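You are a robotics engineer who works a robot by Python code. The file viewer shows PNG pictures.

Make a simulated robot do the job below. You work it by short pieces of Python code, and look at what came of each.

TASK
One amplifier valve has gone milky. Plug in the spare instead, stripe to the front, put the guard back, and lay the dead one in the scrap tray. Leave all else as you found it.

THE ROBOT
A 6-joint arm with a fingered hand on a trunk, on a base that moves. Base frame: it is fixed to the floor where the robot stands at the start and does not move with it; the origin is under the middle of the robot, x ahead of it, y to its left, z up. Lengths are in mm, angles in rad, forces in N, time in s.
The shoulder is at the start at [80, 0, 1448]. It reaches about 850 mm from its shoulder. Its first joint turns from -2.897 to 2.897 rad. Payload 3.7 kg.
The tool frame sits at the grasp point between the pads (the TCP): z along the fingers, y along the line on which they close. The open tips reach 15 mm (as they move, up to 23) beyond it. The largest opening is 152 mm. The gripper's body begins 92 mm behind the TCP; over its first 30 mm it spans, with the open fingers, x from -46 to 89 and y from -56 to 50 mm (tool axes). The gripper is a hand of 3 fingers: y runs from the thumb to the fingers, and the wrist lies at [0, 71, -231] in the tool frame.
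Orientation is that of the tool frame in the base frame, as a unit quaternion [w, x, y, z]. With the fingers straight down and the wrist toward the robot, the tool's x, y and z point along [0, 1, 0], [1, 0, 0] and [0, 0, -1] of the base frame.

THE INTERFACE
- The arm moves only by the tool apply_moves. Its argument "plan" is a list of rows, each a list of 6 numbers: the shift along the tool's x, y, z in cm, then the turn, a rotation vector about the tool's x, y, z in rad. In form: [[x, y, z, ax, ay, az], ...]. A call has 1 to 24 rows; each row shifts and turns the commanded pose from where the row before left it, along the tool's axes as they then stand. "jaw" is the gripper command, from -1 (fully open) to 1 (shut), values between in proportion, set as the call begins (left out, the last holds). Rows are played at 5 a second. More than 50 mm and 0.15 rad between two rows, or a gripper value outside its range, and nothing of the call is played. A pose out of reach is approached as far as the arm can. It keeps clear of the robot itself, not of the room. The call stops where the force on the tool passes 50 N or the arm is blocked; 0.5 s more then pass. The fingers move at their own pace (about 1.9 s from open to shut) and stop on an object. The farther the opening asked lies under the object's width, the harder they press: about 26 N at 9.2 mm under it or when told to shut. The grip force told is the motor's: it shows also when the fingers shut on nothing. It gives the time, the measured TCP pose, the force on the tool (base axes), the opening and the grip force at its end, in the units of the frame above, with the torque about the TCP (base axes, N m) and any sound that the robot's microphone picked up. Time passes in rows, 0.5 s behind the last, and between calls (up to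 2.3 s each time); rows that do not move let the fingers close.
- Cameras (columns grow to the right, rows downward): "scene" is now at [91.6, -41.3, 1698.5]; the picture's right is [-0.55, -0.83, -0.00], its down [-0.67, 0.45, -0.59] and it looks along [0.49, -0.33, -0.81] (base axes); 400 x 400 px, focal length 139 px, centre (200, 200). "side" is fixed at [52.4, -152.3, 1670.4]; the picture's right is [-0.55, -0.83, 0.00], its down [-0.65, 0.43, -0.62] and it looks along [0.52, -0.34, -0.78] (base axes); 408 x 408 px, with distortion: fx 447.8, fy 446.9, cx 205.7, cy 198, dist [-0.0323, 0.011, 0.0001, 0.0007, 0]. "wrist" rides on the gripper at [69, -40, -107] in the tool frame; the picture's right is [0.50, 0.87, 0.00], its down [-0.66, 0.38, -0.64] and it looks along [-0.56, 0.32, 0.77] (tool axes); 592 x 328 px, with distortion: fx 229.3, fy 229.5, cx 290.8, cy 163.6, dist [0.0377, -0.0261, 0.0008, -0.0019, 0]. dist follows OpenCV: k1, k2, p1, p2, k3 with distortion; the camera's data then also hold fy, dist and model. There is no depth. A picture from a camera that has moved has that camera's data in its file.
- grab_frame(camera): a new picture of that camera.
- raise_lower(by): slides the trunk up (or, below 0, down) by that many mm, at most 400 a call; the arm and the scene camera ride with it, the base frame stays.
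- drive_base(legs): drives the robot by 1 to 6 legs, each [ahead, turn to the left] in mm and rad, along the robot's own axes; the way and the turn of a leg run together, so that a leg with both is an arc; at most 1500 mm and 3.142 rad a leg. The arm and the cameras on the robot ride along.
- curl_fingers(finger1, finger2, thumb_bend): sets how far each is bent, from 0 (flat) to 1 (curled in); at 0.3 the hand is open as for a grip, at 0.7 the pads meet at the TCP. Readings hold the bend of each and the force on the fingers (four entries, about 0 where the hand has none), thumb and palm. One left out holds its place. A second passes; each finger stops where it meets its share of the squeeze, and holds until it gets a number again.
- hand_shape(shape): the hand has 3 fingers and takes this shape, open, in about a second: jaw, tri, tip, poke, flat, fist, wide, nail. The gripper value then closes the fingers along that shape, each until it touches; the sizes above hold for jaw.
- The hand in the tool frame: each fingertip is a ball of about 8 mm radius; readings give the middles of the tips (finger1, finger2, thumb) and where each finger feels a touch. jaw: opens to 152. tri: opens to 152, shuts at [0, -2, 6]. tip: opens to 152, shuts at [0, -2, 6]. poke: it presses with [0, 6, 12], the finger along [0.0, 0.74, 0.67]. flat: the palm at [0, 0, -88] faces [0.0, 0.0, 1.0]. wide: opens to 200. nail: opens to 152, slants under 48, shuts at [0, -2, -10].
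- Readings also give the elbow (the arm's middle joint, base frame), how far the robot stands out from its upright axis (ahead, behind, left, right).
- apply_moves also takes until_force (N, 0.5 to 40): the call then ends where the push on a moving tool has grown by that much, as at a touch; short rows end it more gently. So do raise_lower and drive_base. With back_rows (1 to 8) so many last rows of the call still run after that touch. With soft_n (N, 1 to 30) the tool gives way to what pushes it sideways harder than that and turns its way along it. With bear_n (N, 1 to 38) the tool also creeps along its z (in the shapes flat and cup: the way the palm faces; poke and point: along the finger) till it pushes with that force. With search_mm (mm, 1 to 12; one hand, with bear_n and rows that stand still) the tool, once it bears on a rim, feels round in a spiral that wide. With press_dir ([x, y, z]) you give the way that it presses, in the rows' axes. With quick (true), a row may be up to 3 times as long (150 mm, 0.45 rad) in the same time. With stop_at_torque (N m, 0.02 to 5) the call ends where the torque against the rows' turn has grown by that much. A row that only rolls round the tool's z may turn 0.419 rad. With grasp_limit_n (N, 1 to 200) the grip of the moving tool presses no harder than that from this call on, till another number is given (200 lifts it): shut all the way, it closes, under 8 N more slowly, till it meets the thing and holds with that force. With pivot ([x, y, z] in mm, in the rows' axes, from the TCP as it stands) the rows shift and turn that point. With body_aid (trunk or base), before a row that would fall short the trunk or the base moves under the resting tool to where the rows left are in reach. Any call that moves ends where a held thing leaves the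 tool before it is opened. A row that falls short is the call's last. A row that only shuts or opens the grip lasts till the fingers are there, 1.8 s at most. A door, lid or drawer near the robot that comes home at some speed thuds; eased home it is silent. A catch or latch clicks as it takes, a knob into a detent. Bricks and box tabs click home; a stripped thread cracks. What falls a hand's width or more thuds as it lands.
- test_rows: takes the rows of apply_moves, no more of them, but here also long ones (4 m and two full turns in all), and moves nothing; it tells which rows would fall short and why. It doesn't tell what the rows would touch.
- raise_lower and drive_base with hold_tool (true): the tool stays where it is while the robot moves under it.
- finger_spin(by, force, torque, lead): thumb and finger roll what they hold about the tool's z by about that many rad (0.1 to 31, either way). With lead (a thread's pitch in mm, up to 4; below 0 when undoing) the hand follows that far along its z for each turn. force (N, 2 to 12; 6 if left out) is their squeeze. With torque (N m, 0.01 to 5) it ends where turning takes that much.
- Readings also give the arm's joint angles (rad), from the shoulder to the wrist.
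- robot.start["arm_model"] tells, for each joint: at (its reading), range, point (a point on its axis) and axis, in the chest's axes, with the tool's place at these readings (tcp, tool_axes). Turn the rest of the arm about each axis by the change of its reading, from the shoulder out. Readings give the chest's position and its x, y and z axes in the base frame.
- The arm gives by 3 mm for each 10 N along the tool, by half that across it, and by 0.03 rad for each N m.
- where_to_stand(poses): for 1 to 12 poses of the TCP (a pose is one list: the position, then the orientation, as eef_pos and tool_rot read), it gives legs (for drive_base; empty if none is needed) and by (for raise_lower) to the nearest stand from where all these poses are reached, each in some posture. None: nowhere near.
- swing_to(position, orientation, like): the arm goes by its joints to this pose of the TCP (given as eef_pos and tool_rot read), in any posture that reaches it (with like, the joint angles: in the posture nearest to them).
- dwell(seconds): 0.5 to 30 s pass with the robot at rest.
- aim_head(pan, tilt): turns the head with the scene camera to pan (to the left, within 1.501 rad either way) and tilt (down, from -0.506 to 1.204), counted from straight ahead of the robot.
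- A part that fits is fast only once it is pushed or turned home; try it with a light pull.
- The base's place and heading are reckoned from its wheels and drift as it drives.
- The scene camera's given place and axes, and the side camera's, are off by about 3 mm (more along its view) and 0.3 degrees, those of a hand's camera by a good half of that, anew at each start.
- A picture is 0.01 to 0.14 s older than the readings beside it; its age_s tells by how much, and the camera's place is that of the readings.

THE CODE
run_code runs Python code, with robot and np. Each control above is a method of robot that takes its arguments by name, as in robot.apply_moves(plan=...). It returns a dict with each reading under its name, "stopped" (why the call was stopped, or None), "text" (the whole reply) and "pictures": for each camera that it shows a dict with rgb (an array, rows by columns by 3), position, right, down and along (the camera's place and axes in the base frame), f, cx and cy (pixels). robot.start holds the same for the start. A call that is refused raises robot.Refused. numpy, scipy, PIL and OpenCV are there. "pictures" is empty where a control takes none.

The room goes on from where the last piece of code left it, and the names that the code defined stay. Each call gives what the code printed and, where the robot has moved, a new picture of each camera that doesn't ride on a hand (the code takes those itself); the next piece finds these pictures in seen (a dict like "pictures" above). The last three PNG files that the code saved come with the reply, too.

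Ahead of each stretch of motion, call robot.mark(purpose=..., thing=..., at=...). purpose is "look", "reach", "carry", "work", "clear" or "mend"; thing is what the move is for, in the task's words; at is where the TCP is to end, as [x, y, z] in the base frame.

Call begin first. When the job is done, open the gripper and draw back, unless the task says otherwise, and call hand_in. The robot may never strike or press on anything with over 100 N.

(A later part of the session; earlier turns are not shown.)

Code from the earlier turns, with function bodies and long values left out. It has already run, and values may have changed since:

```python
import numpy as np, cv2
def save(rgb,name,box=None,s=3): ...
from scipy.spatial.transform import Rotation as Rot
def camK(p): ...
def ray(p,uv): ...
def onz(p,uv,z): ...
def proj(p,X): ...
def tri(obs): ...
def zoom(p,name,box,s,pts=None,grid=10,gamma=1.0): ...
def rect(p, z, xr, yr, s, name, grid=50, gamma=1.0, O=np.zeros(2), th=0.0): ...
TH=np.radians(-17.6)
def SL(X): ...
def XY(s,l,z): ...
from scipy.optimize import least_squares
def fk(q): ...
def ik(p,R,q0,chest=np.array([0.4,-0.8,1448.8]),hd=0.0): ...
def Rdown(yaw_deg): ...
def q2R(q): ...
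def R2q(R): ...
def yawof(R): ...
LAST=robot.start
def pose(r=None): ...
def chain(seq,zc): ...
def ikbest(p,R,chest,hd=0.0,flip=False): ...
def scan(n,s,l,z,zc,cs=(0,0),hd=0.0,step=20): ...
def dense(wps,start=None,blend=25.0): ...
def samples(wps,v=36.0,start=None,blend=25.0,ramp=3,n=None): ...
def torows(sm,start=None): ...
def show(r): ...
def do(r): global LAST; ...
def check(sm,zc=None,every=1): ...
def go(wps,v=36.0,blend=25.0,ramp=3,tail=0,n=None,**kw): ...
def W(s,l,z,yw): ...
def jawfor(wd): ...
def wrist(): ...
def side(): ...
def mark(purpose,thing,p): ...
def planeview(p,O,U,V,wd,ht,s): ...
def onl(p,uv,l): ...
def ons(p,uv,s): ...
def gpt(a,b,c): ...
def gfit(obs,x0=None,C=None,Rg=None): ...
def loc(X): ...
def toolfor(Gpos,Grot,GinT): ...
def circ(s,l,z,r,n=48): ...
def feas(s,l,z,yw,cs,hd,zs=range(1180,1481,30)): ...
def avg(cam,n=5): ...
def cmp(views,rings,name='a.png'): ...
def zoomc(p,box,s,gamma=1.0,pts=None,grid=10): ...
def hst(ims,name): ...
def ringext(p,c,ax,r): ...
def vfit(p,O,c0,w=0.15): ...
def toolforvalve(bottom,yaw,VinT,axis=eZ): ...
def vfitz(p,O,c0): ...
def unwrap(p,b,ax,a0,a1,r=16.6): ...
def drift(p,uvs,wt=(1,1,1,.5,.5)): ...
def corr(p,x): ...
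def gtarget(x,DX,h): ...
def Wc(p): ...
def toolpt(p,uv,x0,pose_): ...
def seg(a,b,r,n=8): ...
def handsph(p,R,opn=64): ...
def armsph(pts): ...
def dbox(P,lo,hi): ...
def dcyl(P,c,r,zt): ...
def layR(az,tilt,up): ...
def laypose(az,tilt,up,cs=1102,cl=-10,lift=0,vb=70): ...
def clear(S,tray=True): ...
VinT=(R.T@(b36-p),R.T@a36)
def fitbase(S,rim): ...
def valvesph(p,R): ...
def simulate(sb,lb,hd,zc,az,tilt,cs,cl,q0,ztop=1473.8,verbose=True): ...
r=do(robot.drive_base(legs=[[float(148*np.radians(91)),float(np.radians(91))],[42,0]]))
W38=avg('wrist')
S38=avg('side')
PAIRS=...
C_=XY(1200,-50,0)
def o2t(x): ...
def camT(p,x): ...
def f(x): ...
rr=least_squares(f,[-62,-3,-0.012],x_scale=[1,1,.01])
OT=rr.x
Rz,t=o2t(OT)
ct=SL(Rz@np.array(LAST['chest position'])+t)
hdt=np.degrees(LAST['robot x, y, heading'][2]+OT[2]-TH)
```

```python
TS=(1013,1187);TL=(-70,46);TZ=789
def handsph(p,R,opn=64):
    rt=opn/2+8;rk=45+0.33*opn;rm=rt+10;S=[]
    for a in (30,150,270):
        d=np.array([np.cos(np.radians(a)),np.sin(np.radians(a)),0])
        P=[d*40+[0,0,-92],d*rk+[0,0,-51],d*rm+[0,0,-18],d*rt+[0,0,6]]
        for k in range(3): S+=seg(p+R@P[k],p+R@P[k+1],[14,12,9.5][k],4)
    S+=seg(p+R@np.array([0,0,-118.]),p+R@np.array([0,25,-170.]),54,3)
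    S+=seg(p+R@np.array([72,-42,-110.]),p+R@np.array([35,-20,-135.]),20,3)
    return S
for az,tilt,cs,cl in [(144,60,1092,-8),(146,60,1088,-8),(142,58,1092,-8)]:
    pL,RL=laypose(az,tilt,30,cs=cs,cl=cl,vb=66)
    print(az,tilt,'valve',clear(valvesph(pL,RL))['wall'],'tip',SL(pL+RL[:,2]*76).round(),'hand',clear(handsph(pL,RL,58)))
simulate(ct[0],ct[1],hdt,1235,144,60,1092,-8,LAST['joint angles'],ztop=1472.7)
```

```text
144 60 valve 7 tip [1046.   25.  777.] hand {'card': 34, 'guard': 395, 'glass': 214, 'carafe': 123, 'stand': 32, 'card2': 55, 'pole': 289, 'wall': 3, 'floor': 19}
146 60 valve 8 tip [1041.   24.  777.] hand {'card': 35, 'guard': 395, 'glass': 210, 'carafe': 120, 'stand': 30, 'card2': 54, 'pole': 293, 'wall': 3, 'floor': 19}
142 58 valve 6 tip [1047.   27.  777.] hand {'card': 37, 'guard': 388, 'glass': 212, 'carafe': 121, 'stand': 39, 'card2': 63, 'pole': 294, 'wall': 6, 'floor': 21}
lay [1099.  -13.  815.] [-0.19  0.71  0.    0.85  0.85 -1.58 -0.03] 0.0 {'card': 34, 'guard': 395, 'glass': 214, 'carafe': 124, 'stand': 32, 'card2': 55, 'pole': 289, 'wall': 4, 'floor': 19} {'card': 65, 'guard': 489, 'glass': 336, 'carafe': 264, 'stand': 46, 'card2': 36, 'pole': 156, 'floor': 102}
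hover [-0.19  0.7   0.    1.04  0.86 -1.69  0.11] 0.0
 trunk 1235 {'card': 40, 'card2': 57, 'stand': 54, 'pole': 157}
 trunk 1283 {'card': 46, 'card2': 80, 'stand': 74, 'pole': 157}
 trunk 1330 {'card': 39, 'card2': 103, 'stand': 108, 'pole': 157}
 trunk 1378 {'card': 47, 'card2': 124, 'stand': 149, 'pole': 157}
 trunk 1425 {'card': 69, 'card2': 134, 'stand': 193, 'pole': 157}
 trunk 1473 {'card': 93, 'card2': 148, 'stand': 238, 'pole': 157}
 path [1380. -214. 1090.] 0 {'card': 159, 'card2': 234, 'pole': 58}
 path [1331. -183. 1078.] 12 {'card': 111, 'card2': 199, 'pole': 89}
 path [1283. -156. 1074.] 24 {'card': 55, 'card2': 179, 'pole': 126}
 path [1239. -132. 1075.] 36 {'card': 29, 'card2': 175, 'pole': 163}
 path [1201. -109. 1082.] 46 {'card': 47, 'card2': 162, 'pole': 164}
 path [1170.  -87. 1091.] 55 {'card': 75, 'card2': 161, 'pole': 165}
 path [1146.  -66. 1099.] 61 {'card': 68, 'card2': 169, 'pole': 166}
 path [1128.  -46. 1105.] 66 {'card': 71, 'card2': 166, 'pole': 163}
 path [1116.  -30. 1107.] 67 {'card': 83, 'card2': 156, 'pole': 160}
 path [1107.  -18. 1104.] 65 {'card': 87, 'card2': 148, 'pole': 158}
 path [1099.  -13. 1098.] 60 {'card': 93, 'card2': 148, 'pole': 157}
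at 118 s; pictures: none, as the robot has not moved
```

```python
def t2o(p,R,x=None):
    Rz,t=o2t(OT if x is None else x);return Rz.T@(p-t),Rz.T@R
def to_t(p,R,x=None):
    Rz,t=o2t(OT if x is None else x);return Rz@p+t,Rz@R
pL,RL=laypose(144,58,30,cs=1094,cl=-11,vb=66);ZC=1245
h=TH+np.radians(hdt)
qH,e,_=ik(pL+[0,0,48],RL,[-0.2,0.7,0,0.9,0.8,-1.6,0.1],XY(ct[0],ct[1],ZC),h);print(qH,e)
q0=np.array(LAST['joint angles']);Rc=Rot.from_euler('z',h).as_matrix();ch=XY(*ct)
p0t,R0t=to_t(*pose());a0,b0,_=fk(q0);e0=p0t-(Rc@a0+ch);print(e0)
ts=np.linspace(0,1,401);PP=[];RR=[]
for t_ in ts:
    a,b,_=fk(q0*(1-t_)+qH*t_);PP.append(Rc@a+ch+e0*(1-t_)+[0,0,32*np.sin(np.pi*t_**0.75)]);RR.append(Rc@b)
cost=np.r_[0,np.cumsum([max(np.linalg.norm(PP[i+1]-PP[i])/40,Rot.from_matrix(RR[i].T@RR[i+1]).magnitude()/0.135) for i in range(400)])];print(cost[-1])
Nn=min(24,int(np.ceil(cost[-1]))+2);wg=np.minimum(1,np.minimum(np.arange(1,Nn+1),np.arange(Nn,0,-1))/3);idx=np.searchsorted(cost,np.cumsum(wg)/wg.sum()*cost[-1]-1e-9)
smt=[(PP[i],RR[i]) for i in idx];smo=[t2o(*a) for a in smt]
rows=torows(smo);print(len(rows),np.max([np.linalg.norm(r_[:3]) for r_ in rows]),np.max([np.linalg.norm(r_[3:]) for r_ in rows]))
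q=q0
for a,b in smt:
    q,e,pts=ik(a,b,q,ch,h);c=clear(handsph(a,b,40)+valvesph(a,b)+armsph(pts),False);print(SL(a).round(),q.round(2),round(e,1),c['card'],c['card2'],c['pole'])
print(robot.test_rows(plan=rows)['text'])
```

```text
[-0.2    0.704  0.     1.036  0.835 -1.71   0.124] 1.9600716044475056e-13
[ 1.324 -1.406  0.723]
21.294650986164314
24 3.1538562641397374 0.13594328249891008
[1372. -208. 1093.] [-0.15  0.24  0.    2.19 -0.5  -1.88 -2.56] 0.0 156 230 62
[1355. -197. 1094.] [-0.15  0.27  0.    2.16 -0.46 -1.9  -2.48] 0.0 141 220 73
[1328. -181. 1096.] [-0.16  0.3   0.    2.11 -0.39 -1.91 -2.33] 0.0 107 206 91
[1303. -166. 1098.] [-0.16  0.34  0.    2.06 -0.32 -1.92 -2.19] 0.0 76 196 110
[1279. -153. 1101.] [-0.16  0.37  0.    2.01 -0.25 -1.93 -2.05] 0.0 51 191 129
[1257. -141. 1104.] [-0.16  0.39  0.    1.95 -0.18 -1.93 -1.91] 0.0 36 190 149
[1236. -129. 1107.] [-0.17  0.42  0.    1.9  -0.11 -1.92 -1.77] 0.0 37 189 163
[1217. -118. 1111.] [-0.17  0.44  0.    1.84 -0.04 -1.92 -1.63] 0.0 51 182 163
[1200. -108. 1114.] [-0.17  0.46  0.    1.79  0.03 -1.91 -1.49] 0.0 66 178 164
[1185.  -97. 1118.] [-0.17  0.48  0.    1.74  0.09 -1.9  -1.35] 0.0 81 176 165
[1172.  -87. 1120.] [-0.18  0.5   0.    1.68  0.16 -1.89 -1.23] 0.0 94 175 165
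[1160.  -77. 1123.] [-0.18  0.51  0.    1.63  0.22 -1.88 -1.1 ] 0.0 98 177 165
[1150.  -68. 1124.] [-0.18  0.53  0.    1.58  0.28 -1.86 -0.97] 0.0 94 179 164
[1141.  -59. 1125.] [-0.18  0.55  0.    1.52  0.34 -1.85 -0.85] 0.0 90 182 163
[1134.  -51. 1124.] [-0.18  0.57  0.    1.47  0.4  -1.83 -0.73] 0.0 89 179 162
[1127.  -43. 1123.] [-0.19  0.58  0.    1.42  0.46 -1.82 -0.62] 0.0 88 176 161
[1122.  -36. 1121.] [-0.19  0.6   0.    1.36  0.51 -1.8  -0.5 ] 0.0 88 169 161
[1117.  -30. 1118.] [-0.19  0.62  0.    1.31  0.57 -1.78 -0.39] 0.0 88 163 160
[1113.  -25. 1114.] [-0.19  0.63  0.    1.25  0.62 -1.77 -0.28] 0.0 88 157 159
[1109.  -21. 1109.] [-0.19  0.65  0.    1.2   0.68 -1.75 -0.18] 0.0 88 152 159
[1106.  -18. 1104.] [-0.2   0.67  0.    1.15  0.73 -1.74 -0.07] 0.0 88 149 159
[1103.  -16. 1098.] [-0.2   0.69  0.    1.09  0.79 -1.72  0.03] 0.0 88 147 158
[1101.  -16. 1095.] [-0.2   0.7   0.    1.05  0.82 -1.71  0.09] 0.0 89 147 158
[1100.  -16. 1093.] [-0.2   0.7   0.    1.04  0.84 -1.71  0.12] 0.0 89 147 158
every row is in reach
fingertips at the last pose, as now bent (base frame): [[1122.0, -337.0, 1114.0], [1153.0, -341.0, 1080.0], [1116.0, -366.0, 1081.0]]
at 118 s; pictures: scene, side
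```

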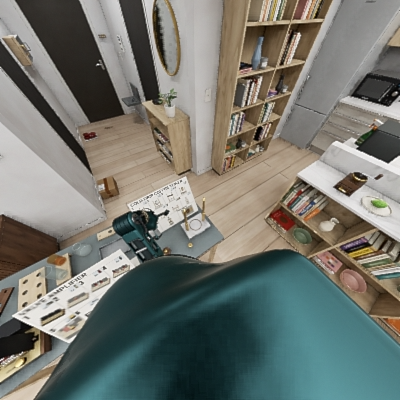

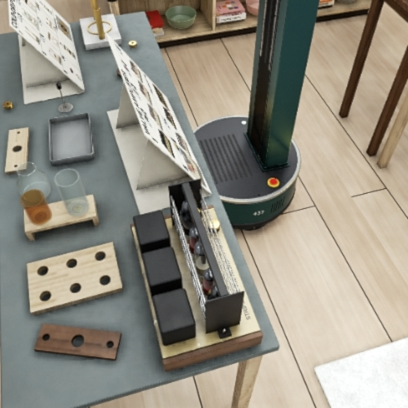

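```python
smt2=[(a+XY(0,22,0)*np.sin(np.pi*ts[i]**0.65),b) for (a,b),i in zip(smt,idx)]
print(min(clear(handsph(a,b,40)+valvesph(a,b),False)['card'] for a,b in smt2))
rows=torows([t2o(*a) for a in smt2])
mark('carry','dead valve',t2o(pL,RL)[0])
r=do(robot.apply_moves(plan=rows))
print('true',SL(to_t(*pose())[0]))
W39=avg('wrist');zoom(W39,'a.png',(0,0,592,328),2.6,grid=20,gamma=0.8)
S39=avg('side');zoom(S39,'b.png',(0,0,220,200),5,grid=20)
```

```text
51
t 123.8 stop None | SL [1185.3    7.6 1093.8] yaw 68.8 tilt 58.0 | F [0.0, 0.1, -1.5] T [-0.03, -0.02, -0.02] w 39.2 g 19.8
   q [-0.204, 0.714, 0.0, 1.019, 0.834, -1.702, 0.12] chest [1181.5, -1046.1, 1473.7] tips [[23.2, 12.7, 4.9], [-22.8, 12.6, 5.2], [0.0, -25.5, 5.4]] ff [17.5, 17.7, 0.0, 0.1, 16.3, 0.0]
    {'touch': [[18.5, 10.9, 5.5], [-19.0, 10.5, 5.7], [0.8, -21.5, 4.6]], "joints allow a turn about the tool's z of": [2.618, -3.142]}
true [1098.844  -17.464 1093.8  ]
at 124 s; pictures: scene, side, a.png, b.png
```

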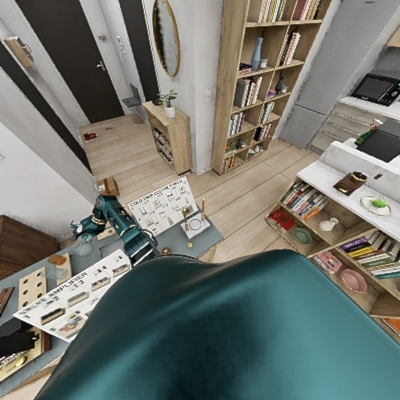

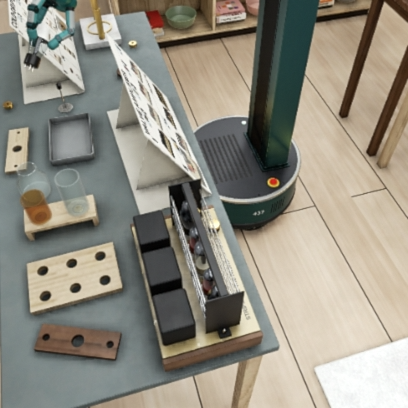

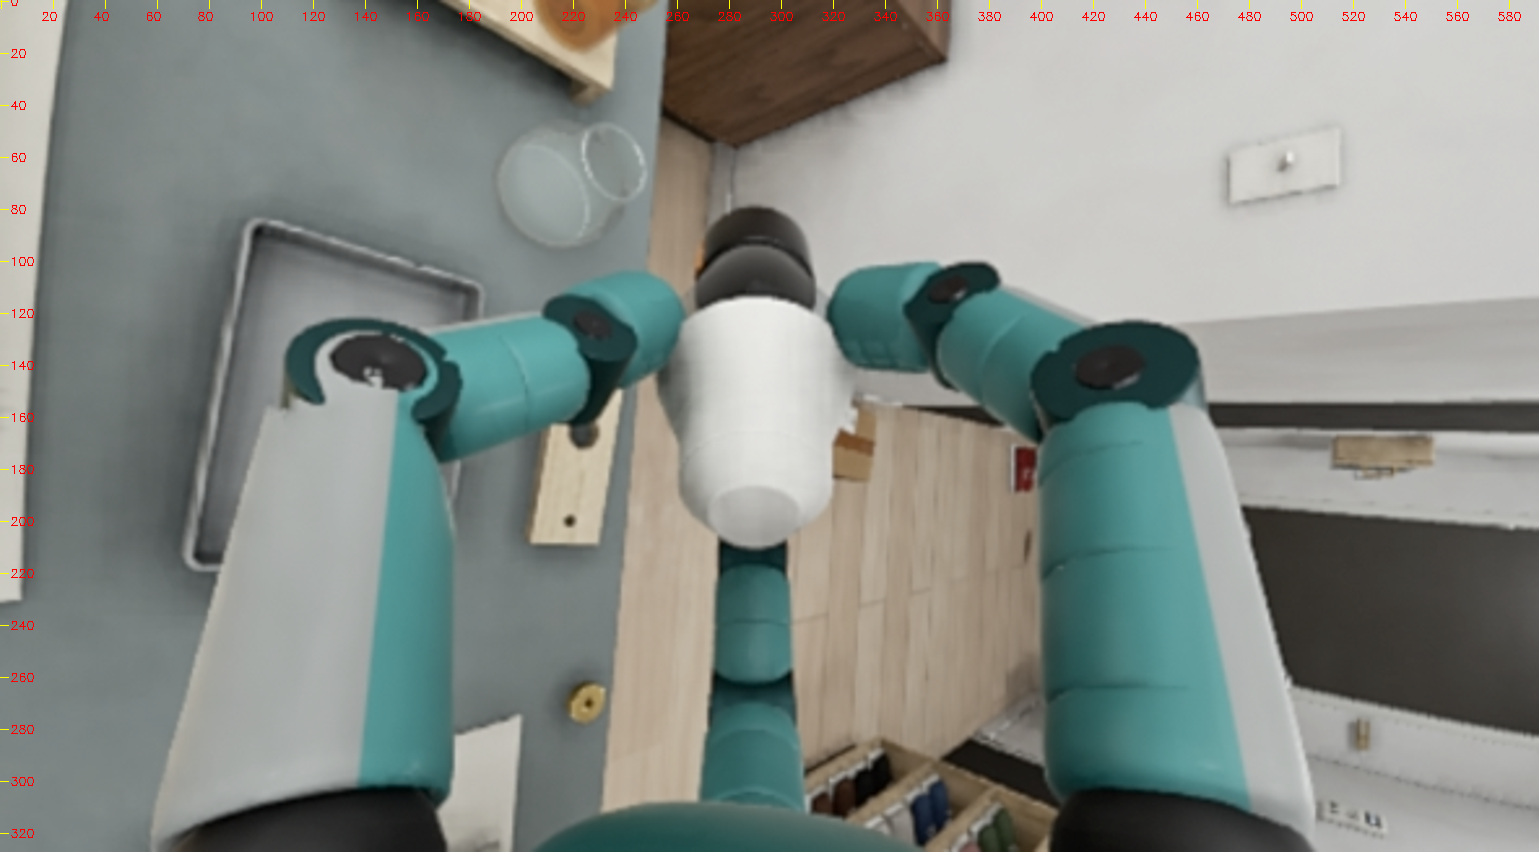

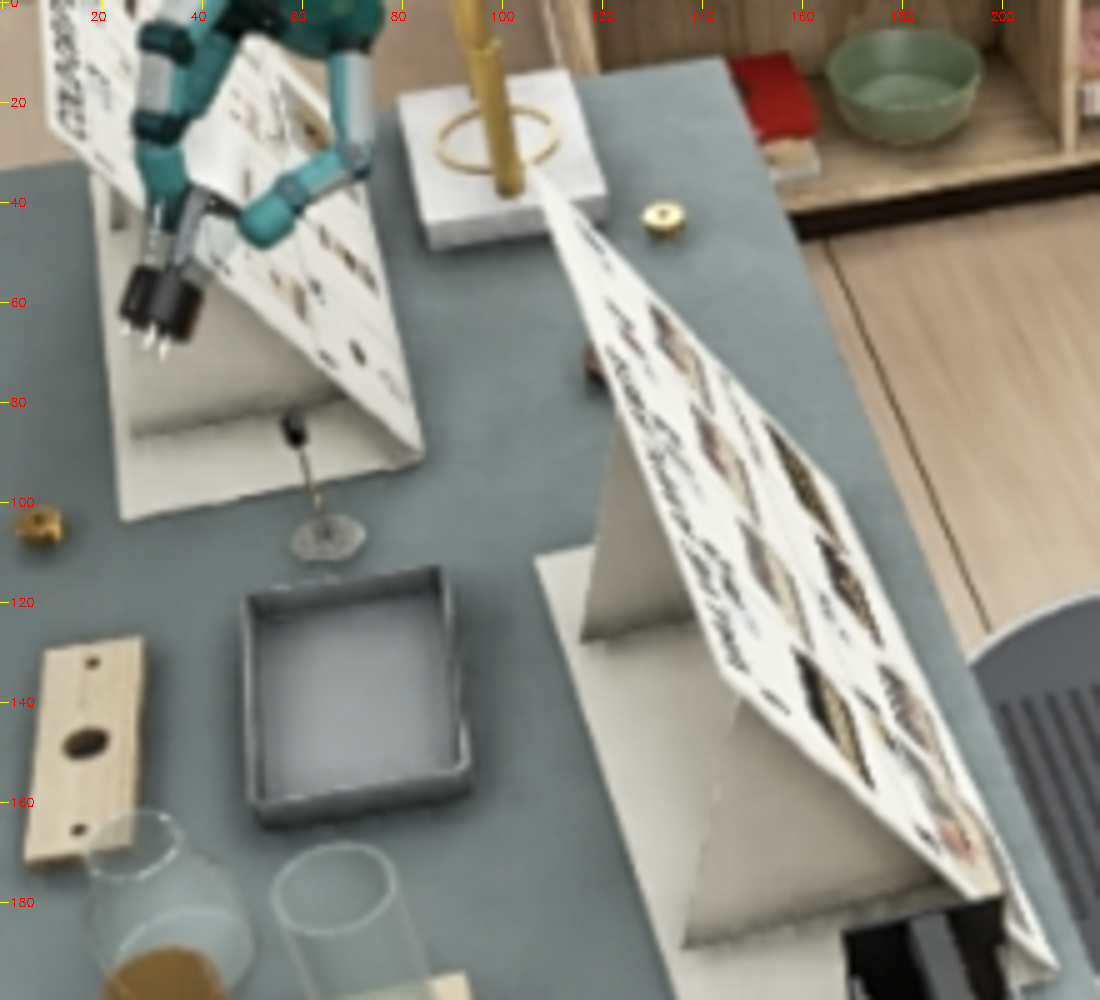

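```python
Wt=camT(W39,OT)
print('tray',[SL(onz(Wt,uv,789)).round() for uv in [(95,84),(186,111),(69.3,218.5)]])
print('card1 base corner',SL(onz(Wt,(7.5,230),766)).round(),'card2 base',SL(onz(Wt,(200,274.5),766)).round())
pt,Rt=to_t(*pose());print('valve bottom px',proj(S39,pt+Rt@VinT[0]),'seen ~ (29.5,65)')
q=np.array(LAST['joint angles']);pts=fk(q)[2]@Rc.T+ch
for dz in (0,60,120,180,228,276):
    c=clear([(a-[0,0,dz],r_) for a,r_ in handsph(pt,Rt,40)+valvesph(pt,Rt)+armsph(pts)]);print(dz,c)
```

```text
tray [array([1015.,  -73.,  789.]), array([1019.,   44.,  789.]), array([1189.,  -80.,  789.])]
card1 base corner [1203. -132.  766.] card2 base [1312.  113.  766.]
valve bottom px [[32.169 64.977]] seen ~ (29.5,65)
0 {'card': 88, 'guard': 408, 'glass': 229, 'carafe': 207, 'stand': 236, 'card2': 150, 'pole': 159, 'wall': 258, 'floor': 278}
60 {'card': 59, 'guard': 398, 'glass': 199, 'carafe': 156, 'stand': 179, 'card2': 133, 'pole': 159, 'wall': 198, 'floor': 218}
120 {'card': 40, 'guard': 396, 'glass': 184, 'carafe': 112, 'stand': 125, 'card2': 113, 'pole': 159, 'wall': 139, 'floor': 158}
180 {'card': 42, 'guard': 394, 'glass': 183, 'carafe': 88, 'stand': 79, 'card2': 84, 'pole': 159, 'wall': 80, 'floor': 98}
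228 {'card': 39, 'guard': 392, 'glass': 183, 'carafe': 86, 'stand': 58, 'card2': 61, 'pole': 159, 'wall': 35, 'floor': 50}
276 {'card': 33, 'guard': 392, 'glass': 183, 'carafe': 86, 'stand': 38, 'card2': 39, 'pole': 159, 'wall': 11, 'floor': 2}
at 124 s; pictures: none, as the robot has not moved
```

```python
r=do(robot.raise_lower(by=-230))
print('true',SL(to_t(*pose())[0]))
W40=avg('wrist');zoom(W40,'a.png',(0,0,592,328),2.6,grid=20,gamma=0.8)
S40=avg('side');zoom(S40,'b.png',(0,0,220,200),5,grid=20)
```

```text
t 127.2 stop None | SL [1187.6    8.1  864.4] yaw 68.7 tilt 58.2 | F [-0.8, 0.5, -0.6] T [0.02, -0.01, -0.02] w 39.2 g 19.8
   q [-0.204, 0.712, 0.0, 1.026, 0.834, -1.705, 0.122] chest [1180.0, -1046.3, 1243.2] tips [[23.2, 12.7, 4.9], [-22.8, 12.6, 5.2], [0.0, -25.5, 5.4]] ff [17.6, 17.6, 0.0, 0.1, 16.2, 0.1]
    {'touch': [[19.5, 12.0, 5.7], [-18.1, 10.0, 4.4], [0.6, -21.6, 5.7]]}
true [1101.202  -16.927  864.4  ]
at 127 s; pictures: scene, side, a.png, b.png
```

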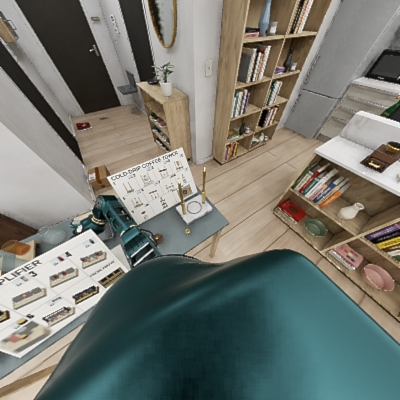

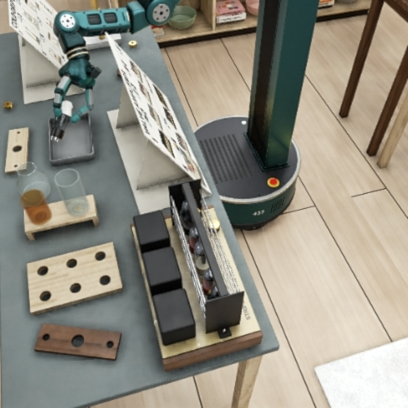

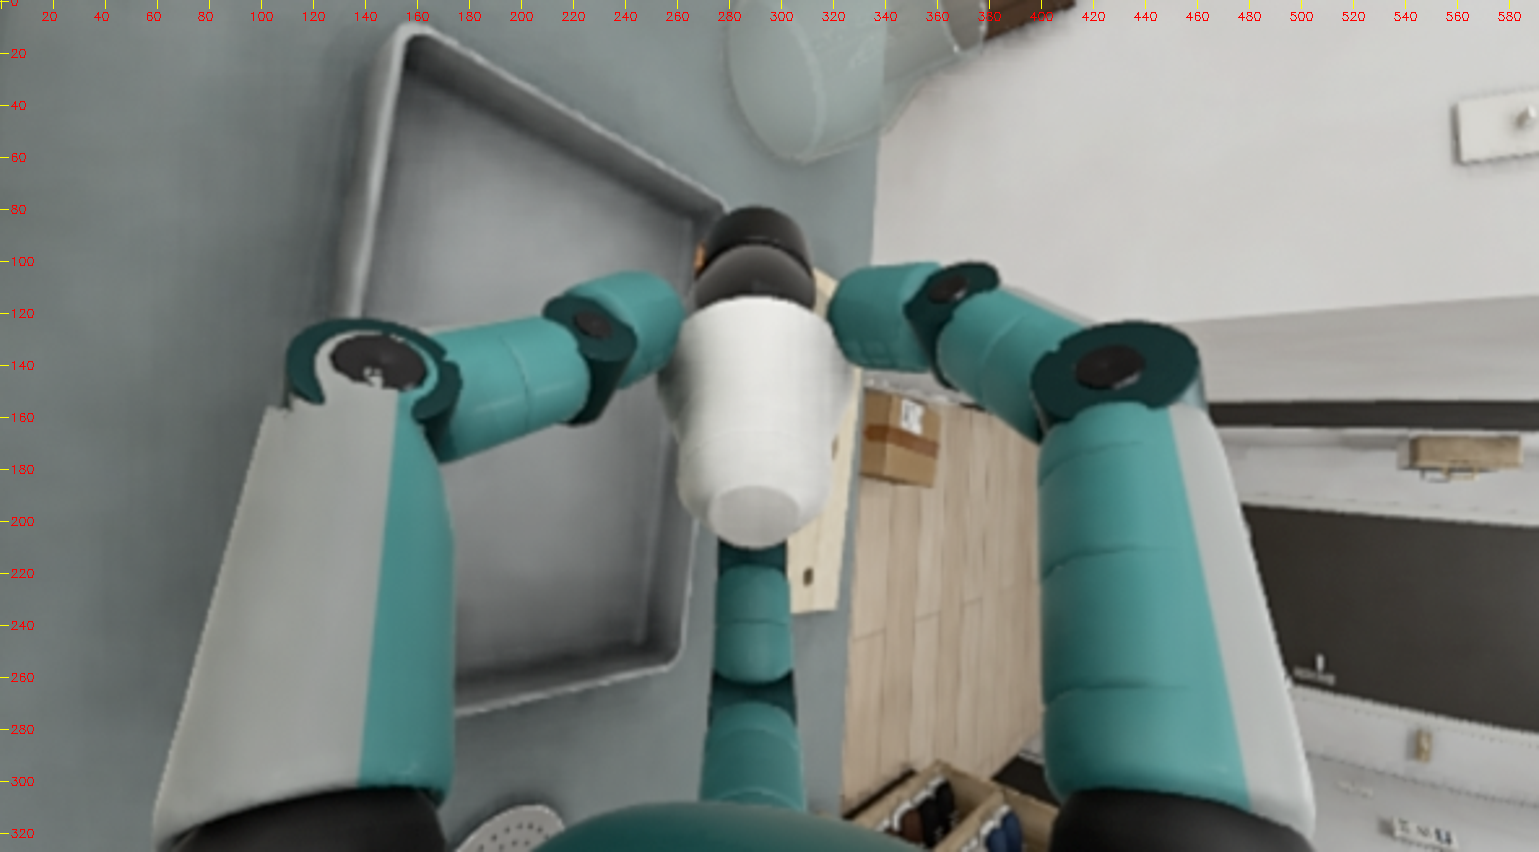

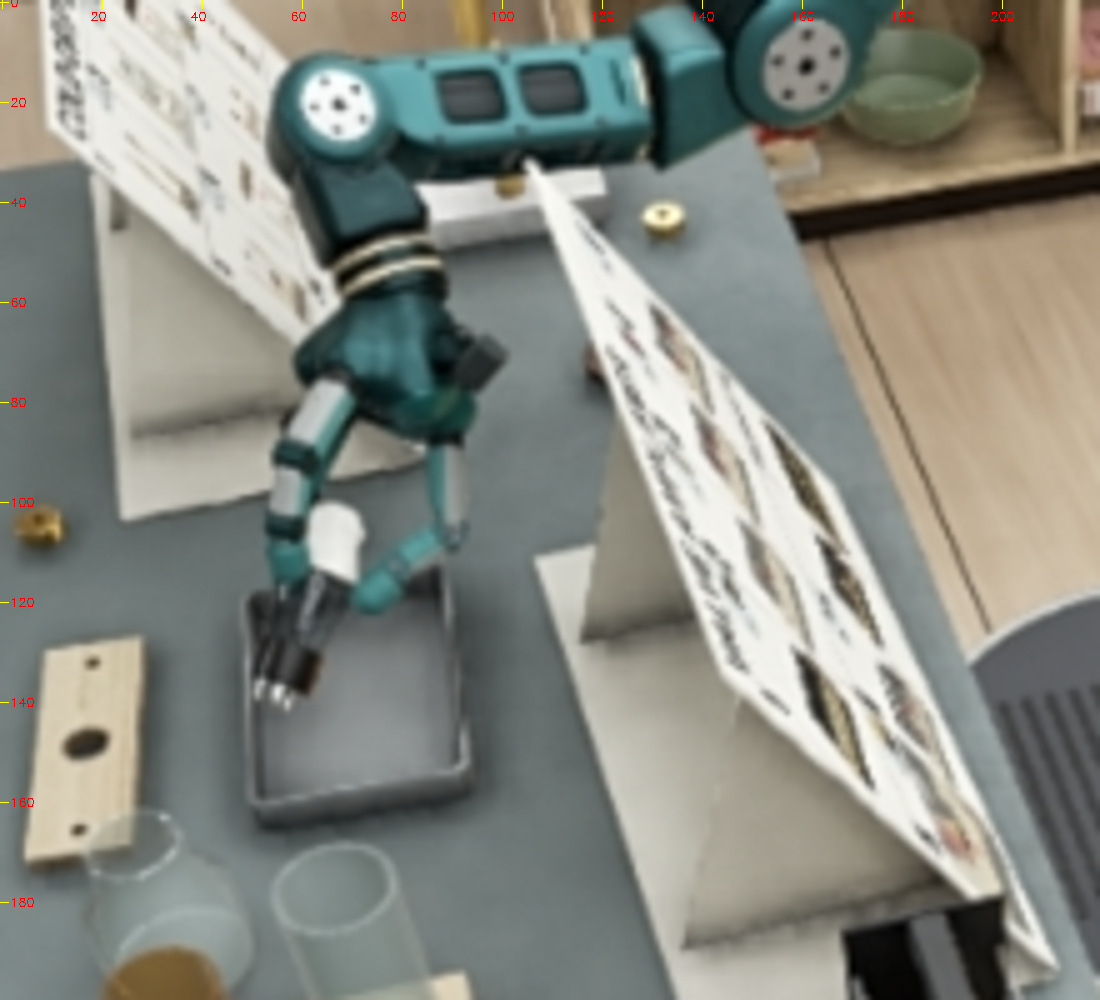

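```python
print(pose())
W41=avg('wrist'); S41=avg('side')
from PIL import Image
Image.fromarray(np.clip(W41['rgb'],0,255).astype(np.uint8)).resize((1184,656),Image.LANCZOS).save('w41.png')
Image.fromarray(np.clip(S41['rgb'],0,255).astype(np.uint8)).resize((1020,1020),Image.LANCZOS).save('s41.png')
print({k:v for k,v in LAST.items() if k not in('pictures',)})
```

```text
(array([1134.5, -351.4,  864.4]), array([[-0.672,  0.568, -0.475],
       [ 0.097,  0.704,  0.704],
       [ 0.734,  0.427, -0.528]]))
{'stopped': None, 'text': 'time: 127.2\neef_pos: [1134.5, -351.4, 864.4]\ntool_rot: [-0.355, 0.195, 0.852, 0.332]\ncontact_force: [-0.8, 0.5, -0.6]\ntorque: [0.02, -0.01, -0.02]\nwidth: 39.2\ngrip_force: 19.8\nshape: jaw\nbend: [0.61, 0.61, 0.6]\nfinger forces: [17.6, 17.6, 0.0, 0.1, 16.2, 0.1]\nfingertips: [[23.2, 12.7, 4.9], [-22.8, 12.6, 5.2], [0.0, -25.5, 5.4]]\ntouch: [[19.5, 12.0, 5.7], [-18.1, 10.0, 4.4], [0.6, -21.6, 5.7]]\njoint angles: [-0.204, 0.712, 0.0, 1.026, 0.834, -1.705, 0.122]\nelbow: [1248.7, -724.6, 1008.1]\ntrunk travel left (down, up): [-604.0, 236.0]\nrobot x, y, heading: [1182.7, -1044.7, 1.221]\nstands out: [671.0, 268.0, 312.0, 304.0]\nchest position: [1180.0, -1046.3, 1243.2]\nchest axes: [[0.3424, 0.9395, -0.0001], [-0.9395, 0.3424, -0.0001], [0.0, 0.0001, 1.0]]\nhead pan, tilt: [-0.588, 0.935]', 'time': 127.2, 'eef_pos': [1134.5, -351.4, 864.4], 'tool_rot': [-0.355, 0.195, 0.852, 0.332], 'contact_force': [-0.8, 0.5, -0.6], 'torque': [0.02, -0.01, -0.02], 'width': 39.2, 'grip_force': 19.8, 'shape': 'jaw', 'bend': [0.61, 0.61, 0.6], 'finger forces': [17.6, 17.6, 0.0, 0.1, 16.2, 0.1], 'fingertips': [[23.2, 12.7, 4.9], [-22.8, 12.6, 5.2], [0.0, -25.5, 5.4]], 'touch': [[19.5, 12.0, 5.7], [-18.1, 10.0, 4.4], [0.6, -21.6, 5.7]], 'joint angles': [-0.204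, 0.712, 0.0, 1.026, 0.834, -1.705, 0.122], 'elbow': [1248.7, -724.6, 1008.1], 'trunk travel left (down, up)': [-604.0, 236.0], 'robot x, y, heading': [1182.7, -1044.7, 1.221], 'stands out': [671.0, 268.0, 312.0, 304.0], 'chest position': [1180.0, -1046.3, 1243.2], 'chest axes': [[0.3424, 0.9395, -0.0001], [-0.9395, 0.3424, -0.0001], [0.0, 0.0001, 1.0]], 'head pan, tilt': [-0.588, 0.935]}
at 127 s; pictures: w41.png, s41.png
```

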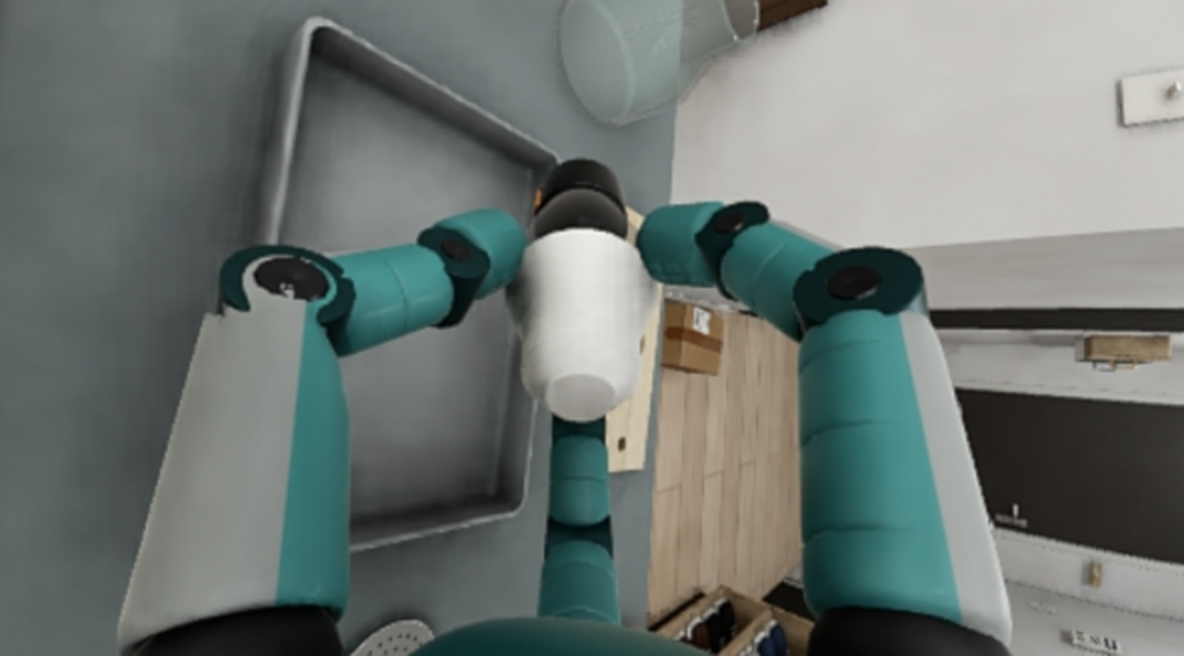

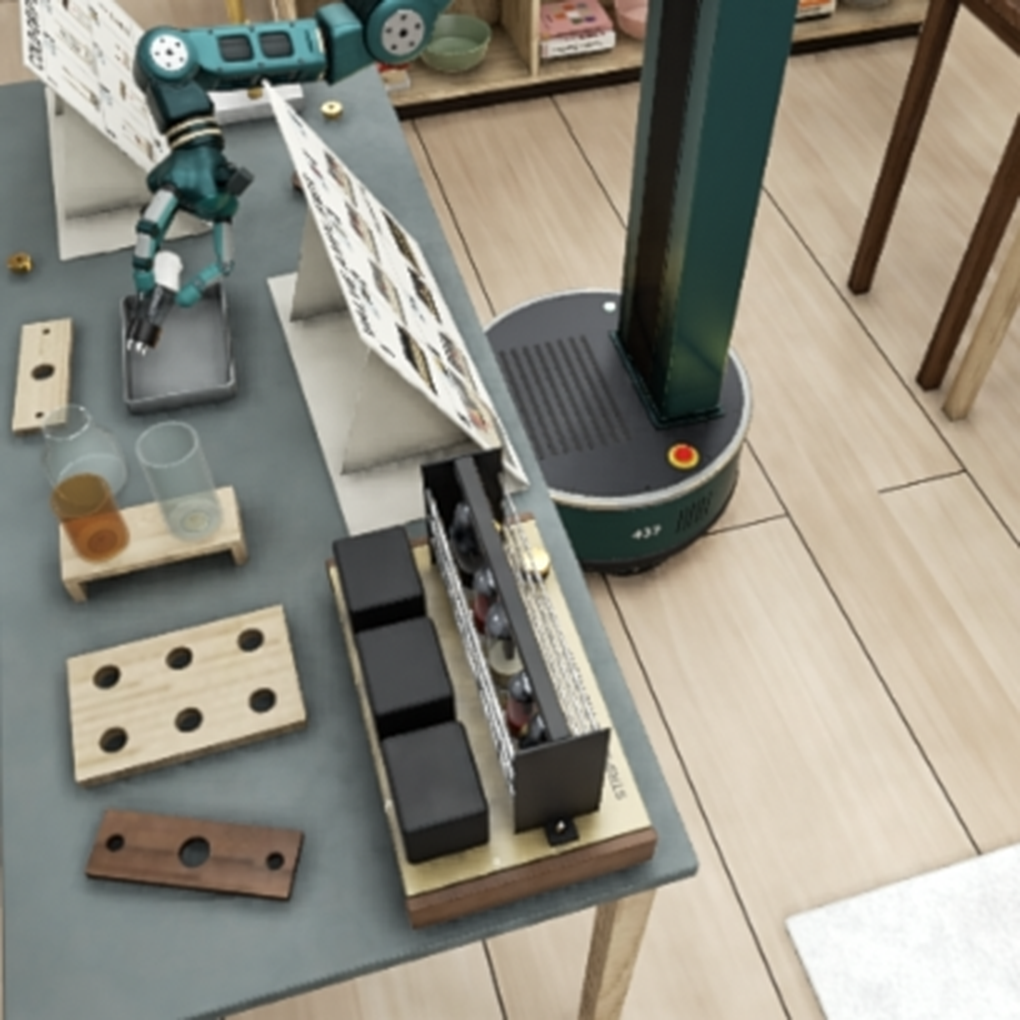

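```python
Wt=camT(W41,OT)
for nm,uv in dict(nr=(157,10),nl=(278,79),fl=(261,256),r1=(135,120),f1=(178,272),n1=(215,42),l1=(266,200)).items():
    print(nm, SL(onz(Wt,uv,789)).round(1), SL(onz(Wt,uv,785)).round(1))
p,R=pose(); pt,Rt=to_t(p,R)
print('tcp',SL(pt), 'pL',SL(pL))
for nm,q in dict(bottom=(0.8,1,66),pins=(0.8,1,80),top=(0.8,1,66-105),f1=(23.2,12.7,4.9),f2=(-22.8,12.6,5.2),th=(0,-25.5,5.4)).items():
    print(nm,SL(pt+Rt@np.array(q)).round(1), proj(S41,pt+Rt@np.array(q)).round(1))
for op in (40,49,58):
    print(op)
    for c,r in handsph(pt,Rt,op):
        s=SL(c)
        if s[2]-r-47<800: print('   ',(s-[0,0,47]).round(0),r)
pts=[proj(S41,pt+Rt@np.array(q))[0] for q in [(0.8,1,66),(0.8,1,-39),(23.2,12.7,4.9),(-22.8,12.6,5.2),(0,-25.5,5.4)]]
pts+=[proj(S41,XY(s,l,789))[0] for s in (1013,1187) for l in (-70,46)]
zoom(S41,'z1.png',(30,60,120,180),9,pts=pts)
zoom(W41,'z2.png',(110,0,350,290),4,grid=20,gamma=0.8)
```

```text
nr [1016.4  -72.4  789. ] [1014.   -71.4  785. ]
nl [1020.4   36.2  789. ] [1018.1   39.8  785. ]
fl [1191.6   33.4  789. ] [1193.4   37.   785. ]
r1 [1089.1  -77.2  789. ] [1088.4  -76.3  785. ]
f1 [1187.6  -41.6  789. ] [1189.3  -39.9  785. ]
n1 [1017.2  -32.   789. ] [1014.8  -30.   785. ]
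l1 [1139.7   33.6  789. ] [1140.3   37.2  785. ]
tcp [1101.202  -16.927  864.4  ] pL [1100.449  -15.685  816.967]
bottom [1055.6   16.8  830.6] [[ 57.1 136.6]]
pins [1046.    23.8  823.2] [[ 55.4 141.5]]
top [1127.8  -35.7  886. ] [[ 69.5 100.5]]
f1 [1086.1   -6.8  884.3] [[ 60.1 112.6]]
f2 [1116.5   -0.4  850.3] [[ 60.  115.5]]
th [1090.   -36.   850.7] [[ 73.9 119.2]]
40
    [1141.   -5.  811.] 12
    [1133.   -3.  808.] 9.5
    [1125.   -1.  805.] 9.5
    [1117.    1.  802.] 9.5
    [1102.  -58.  811.] 12
    [1098.  -52.  808.] 9.5
    [1093.  -45.  805.] 9.5
    [1089.  -38.  802.] 9.5
49
    [1144.   -3.  809.] 12
    [1144.   -3.  809.] 9.5
    [1136.   -0.  806.] 9.5
    [1128.    2.  803.] 9.5
    [1121.    4.  801.] 9.5
    [1107.  -73.  812.] 12
    [1101.  -62.  809.] 12
    [1101.  -62.  809.] 9.5
    [1097.  -55.  806.] 9.5
    [1092.  -49.  803.] 9.5
    [1088.  -42.  800.] 9.5
58
    [1159.   -3.  810.] 12
    [1148.   -0.  807.] 12
    [1148.   -0.  807.] 9.5
    [1140.    2.  804.] 9.5
    [1132.    4.  801.] 9.5
    [1124.    6.  799.] 9.5
    [1106.  -76.  810.] 12
    [1100.  -66.  807.] 12
    [1100.  -66.  807.] 9.5
    [1095.  -59.  804.] 9.5
    [1091.  -52.  801.] 9.5
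    [1086.  -46.  798.] 9.5
at 127 s; pictures: z1.png, z2.png
```

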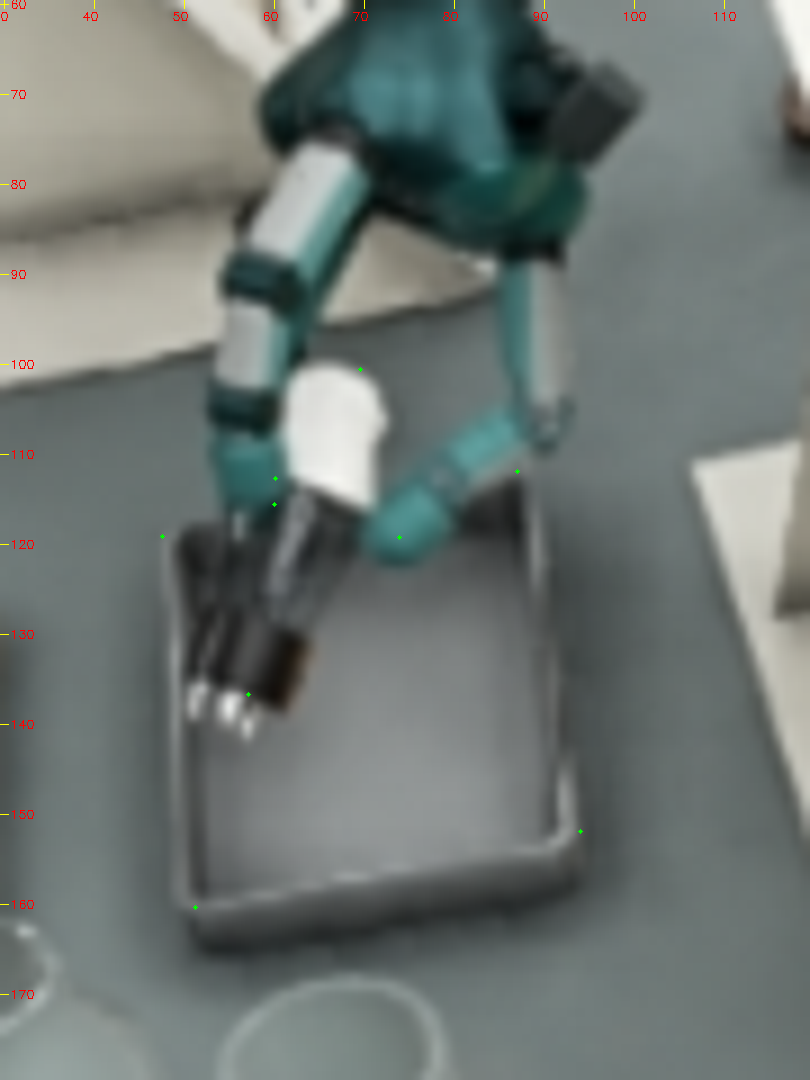

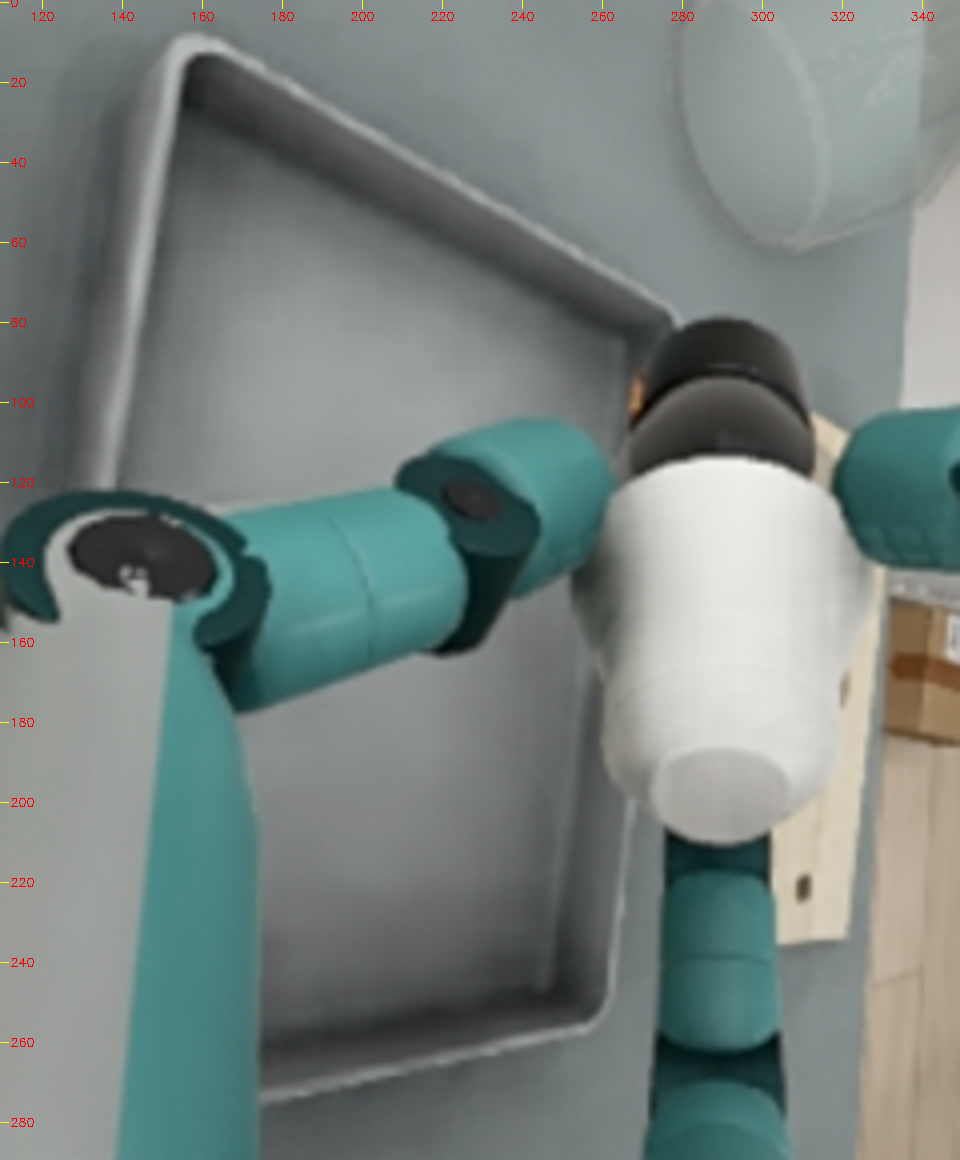

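```python
p,R=pose(); pt,Rt=to_t(p,R)
s0=SL(pt)
def P(ds,dl,z): return t2o(XY(s0[0]+ds,s0[1]+dl,z),Rt)
sm=[P(0,-1.5,860.5),P(0,-3.5,855.5),P(0,-5.5,850.5),P(0,-7,845.5),P(0,-8,840.5),P(0,-8,835.5),P(0,-8,831),P(0,-8,827),P(0,-8,824)]+[P(0,-8,z) for z in np.arange(822,807,-2.0)]
mark('carry','dead valve',P(0,-8,816)[0])
r=do(robot.apply_moves(plan=torows(sm),until_force=2.5))
W42=avg('wrist'); S42=avg('side')
zoom(S42,'z1.png',(30,60,120,180),9)
zoom(W42,'z2.png',(0,0,592,328),2,grid=0,gamma=0.8)
```

```text
t 131.1 stop stopped in row 17: the force on the tool changed by as much as was asked; the commanded pose now lies on the row's line, as far along as the tool got | SL [1185.4   -0.3  814.3] yaw 68.8 tilt 58.1 | F [0.2, 1.1, -0.7] T [0.05, 0.03, -0.01] w 39.4 g 20.0
   q [-0.208, 0.691, 0.0, 0.869, 0.826, -1.581, -0.007] chest [1180.0, -1046.2, 1243.2] tips [[23.2, 12.7, 4.9], [-22.8, 12.6, 5.2], [0.0, -25.5, 5.4]] ff [18.9, 17.8, 0.0, 0.0, 16.8, 0.1]
    {'touch': [[18.8, 11.0, 5.3], [-19.2, 11.3, 5.7], [1.0, -20.4, 5.5]], "joints allow a turn about the tool's z of": [2.793, -3.142], 'stopped in row 17': "the force on the tool changed by as much as was asked; the commanded pose now lies on the row's line, as far along as the tool got"}
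at 131 s; pictures: scene, side, z1.png, z2.png
```

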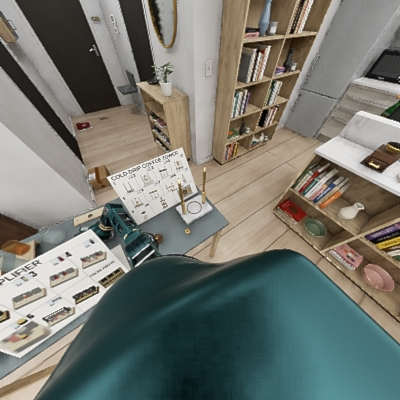

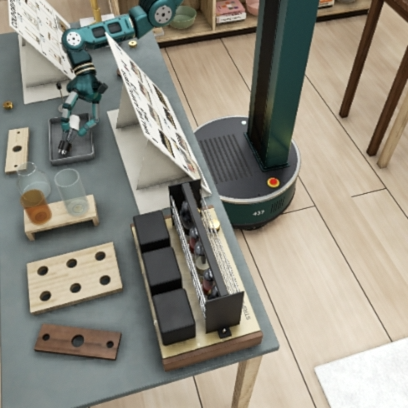

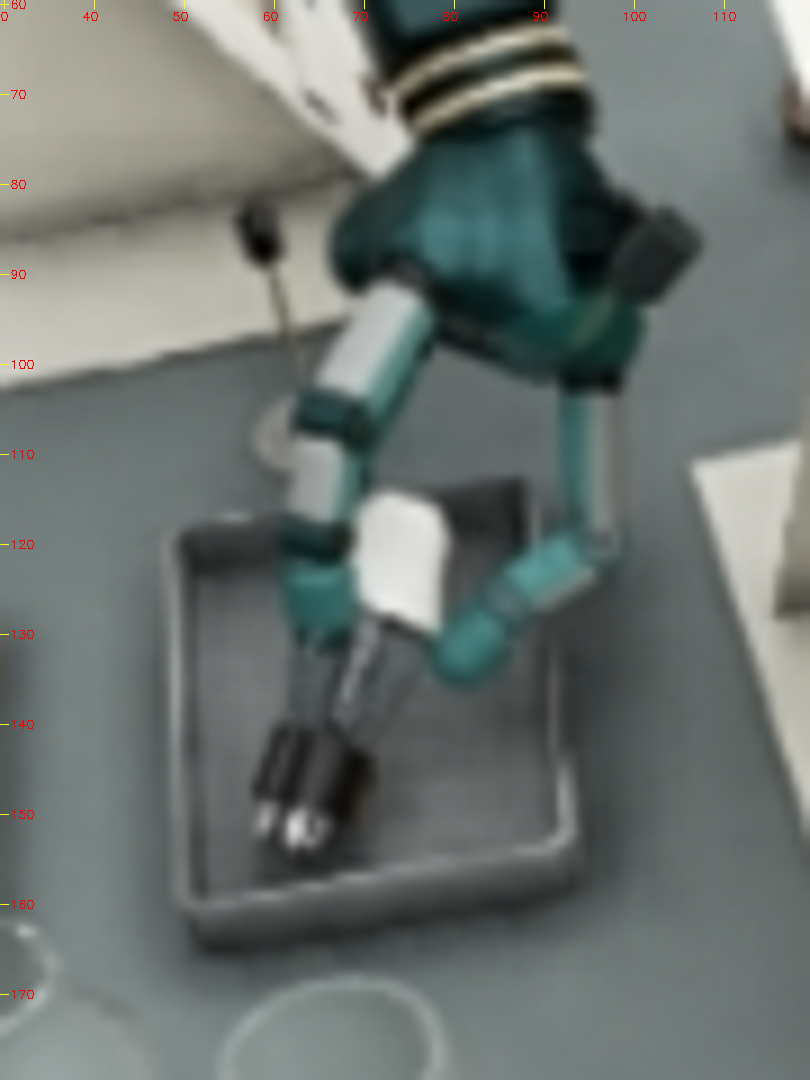

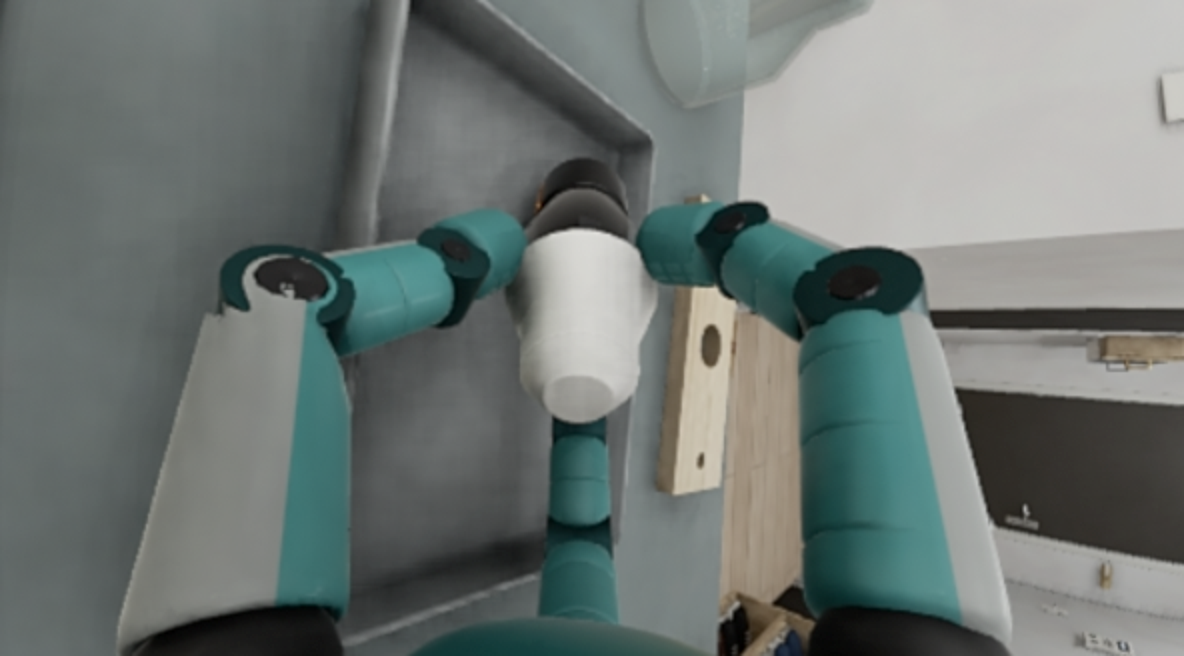

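```python
p,R=pose()
mark('clear','dead valve',p)
r=do(robot.apply_moves(plan=[[0.0]*6]*2,jaw=jawfor(48)))
W43=avg('wrist'); S43=avg('side')
zoom(S43,'z1.png',(30,60,120,180),9)
zoom(W43,'z2.png',(0,0,592,328),2,grid=0,gamma=0.8)
```

```text
t 132.5 stop None | SL [1185.3   -0.3  814.3] yaw 69.0 tilt 58.0 | F [0.3, 0.4, -0.7] T [0.01, 0.01, 0.04] w 47.9 g 0.1
   q [-0.208, 0.693, 0.0, 0.867, 0.824, -1.581, -0.005] chest [1180.0, -1046.3, 1243.2] tips [[26.2, 14.9, 5.1], [-26.3, 15.6, 5.3], [0.2, -30.2, 4.4]] ff [0.0, 0.1, 0.1, 0.0, 0.2, 0.1]
    {'mean force': [0.39, -0.19, -0.31], "joints allow a turn about the tool's z of": [2.793, -3.142]}
at 133 s; pictures: scene, side, z1.png, z2.png
```

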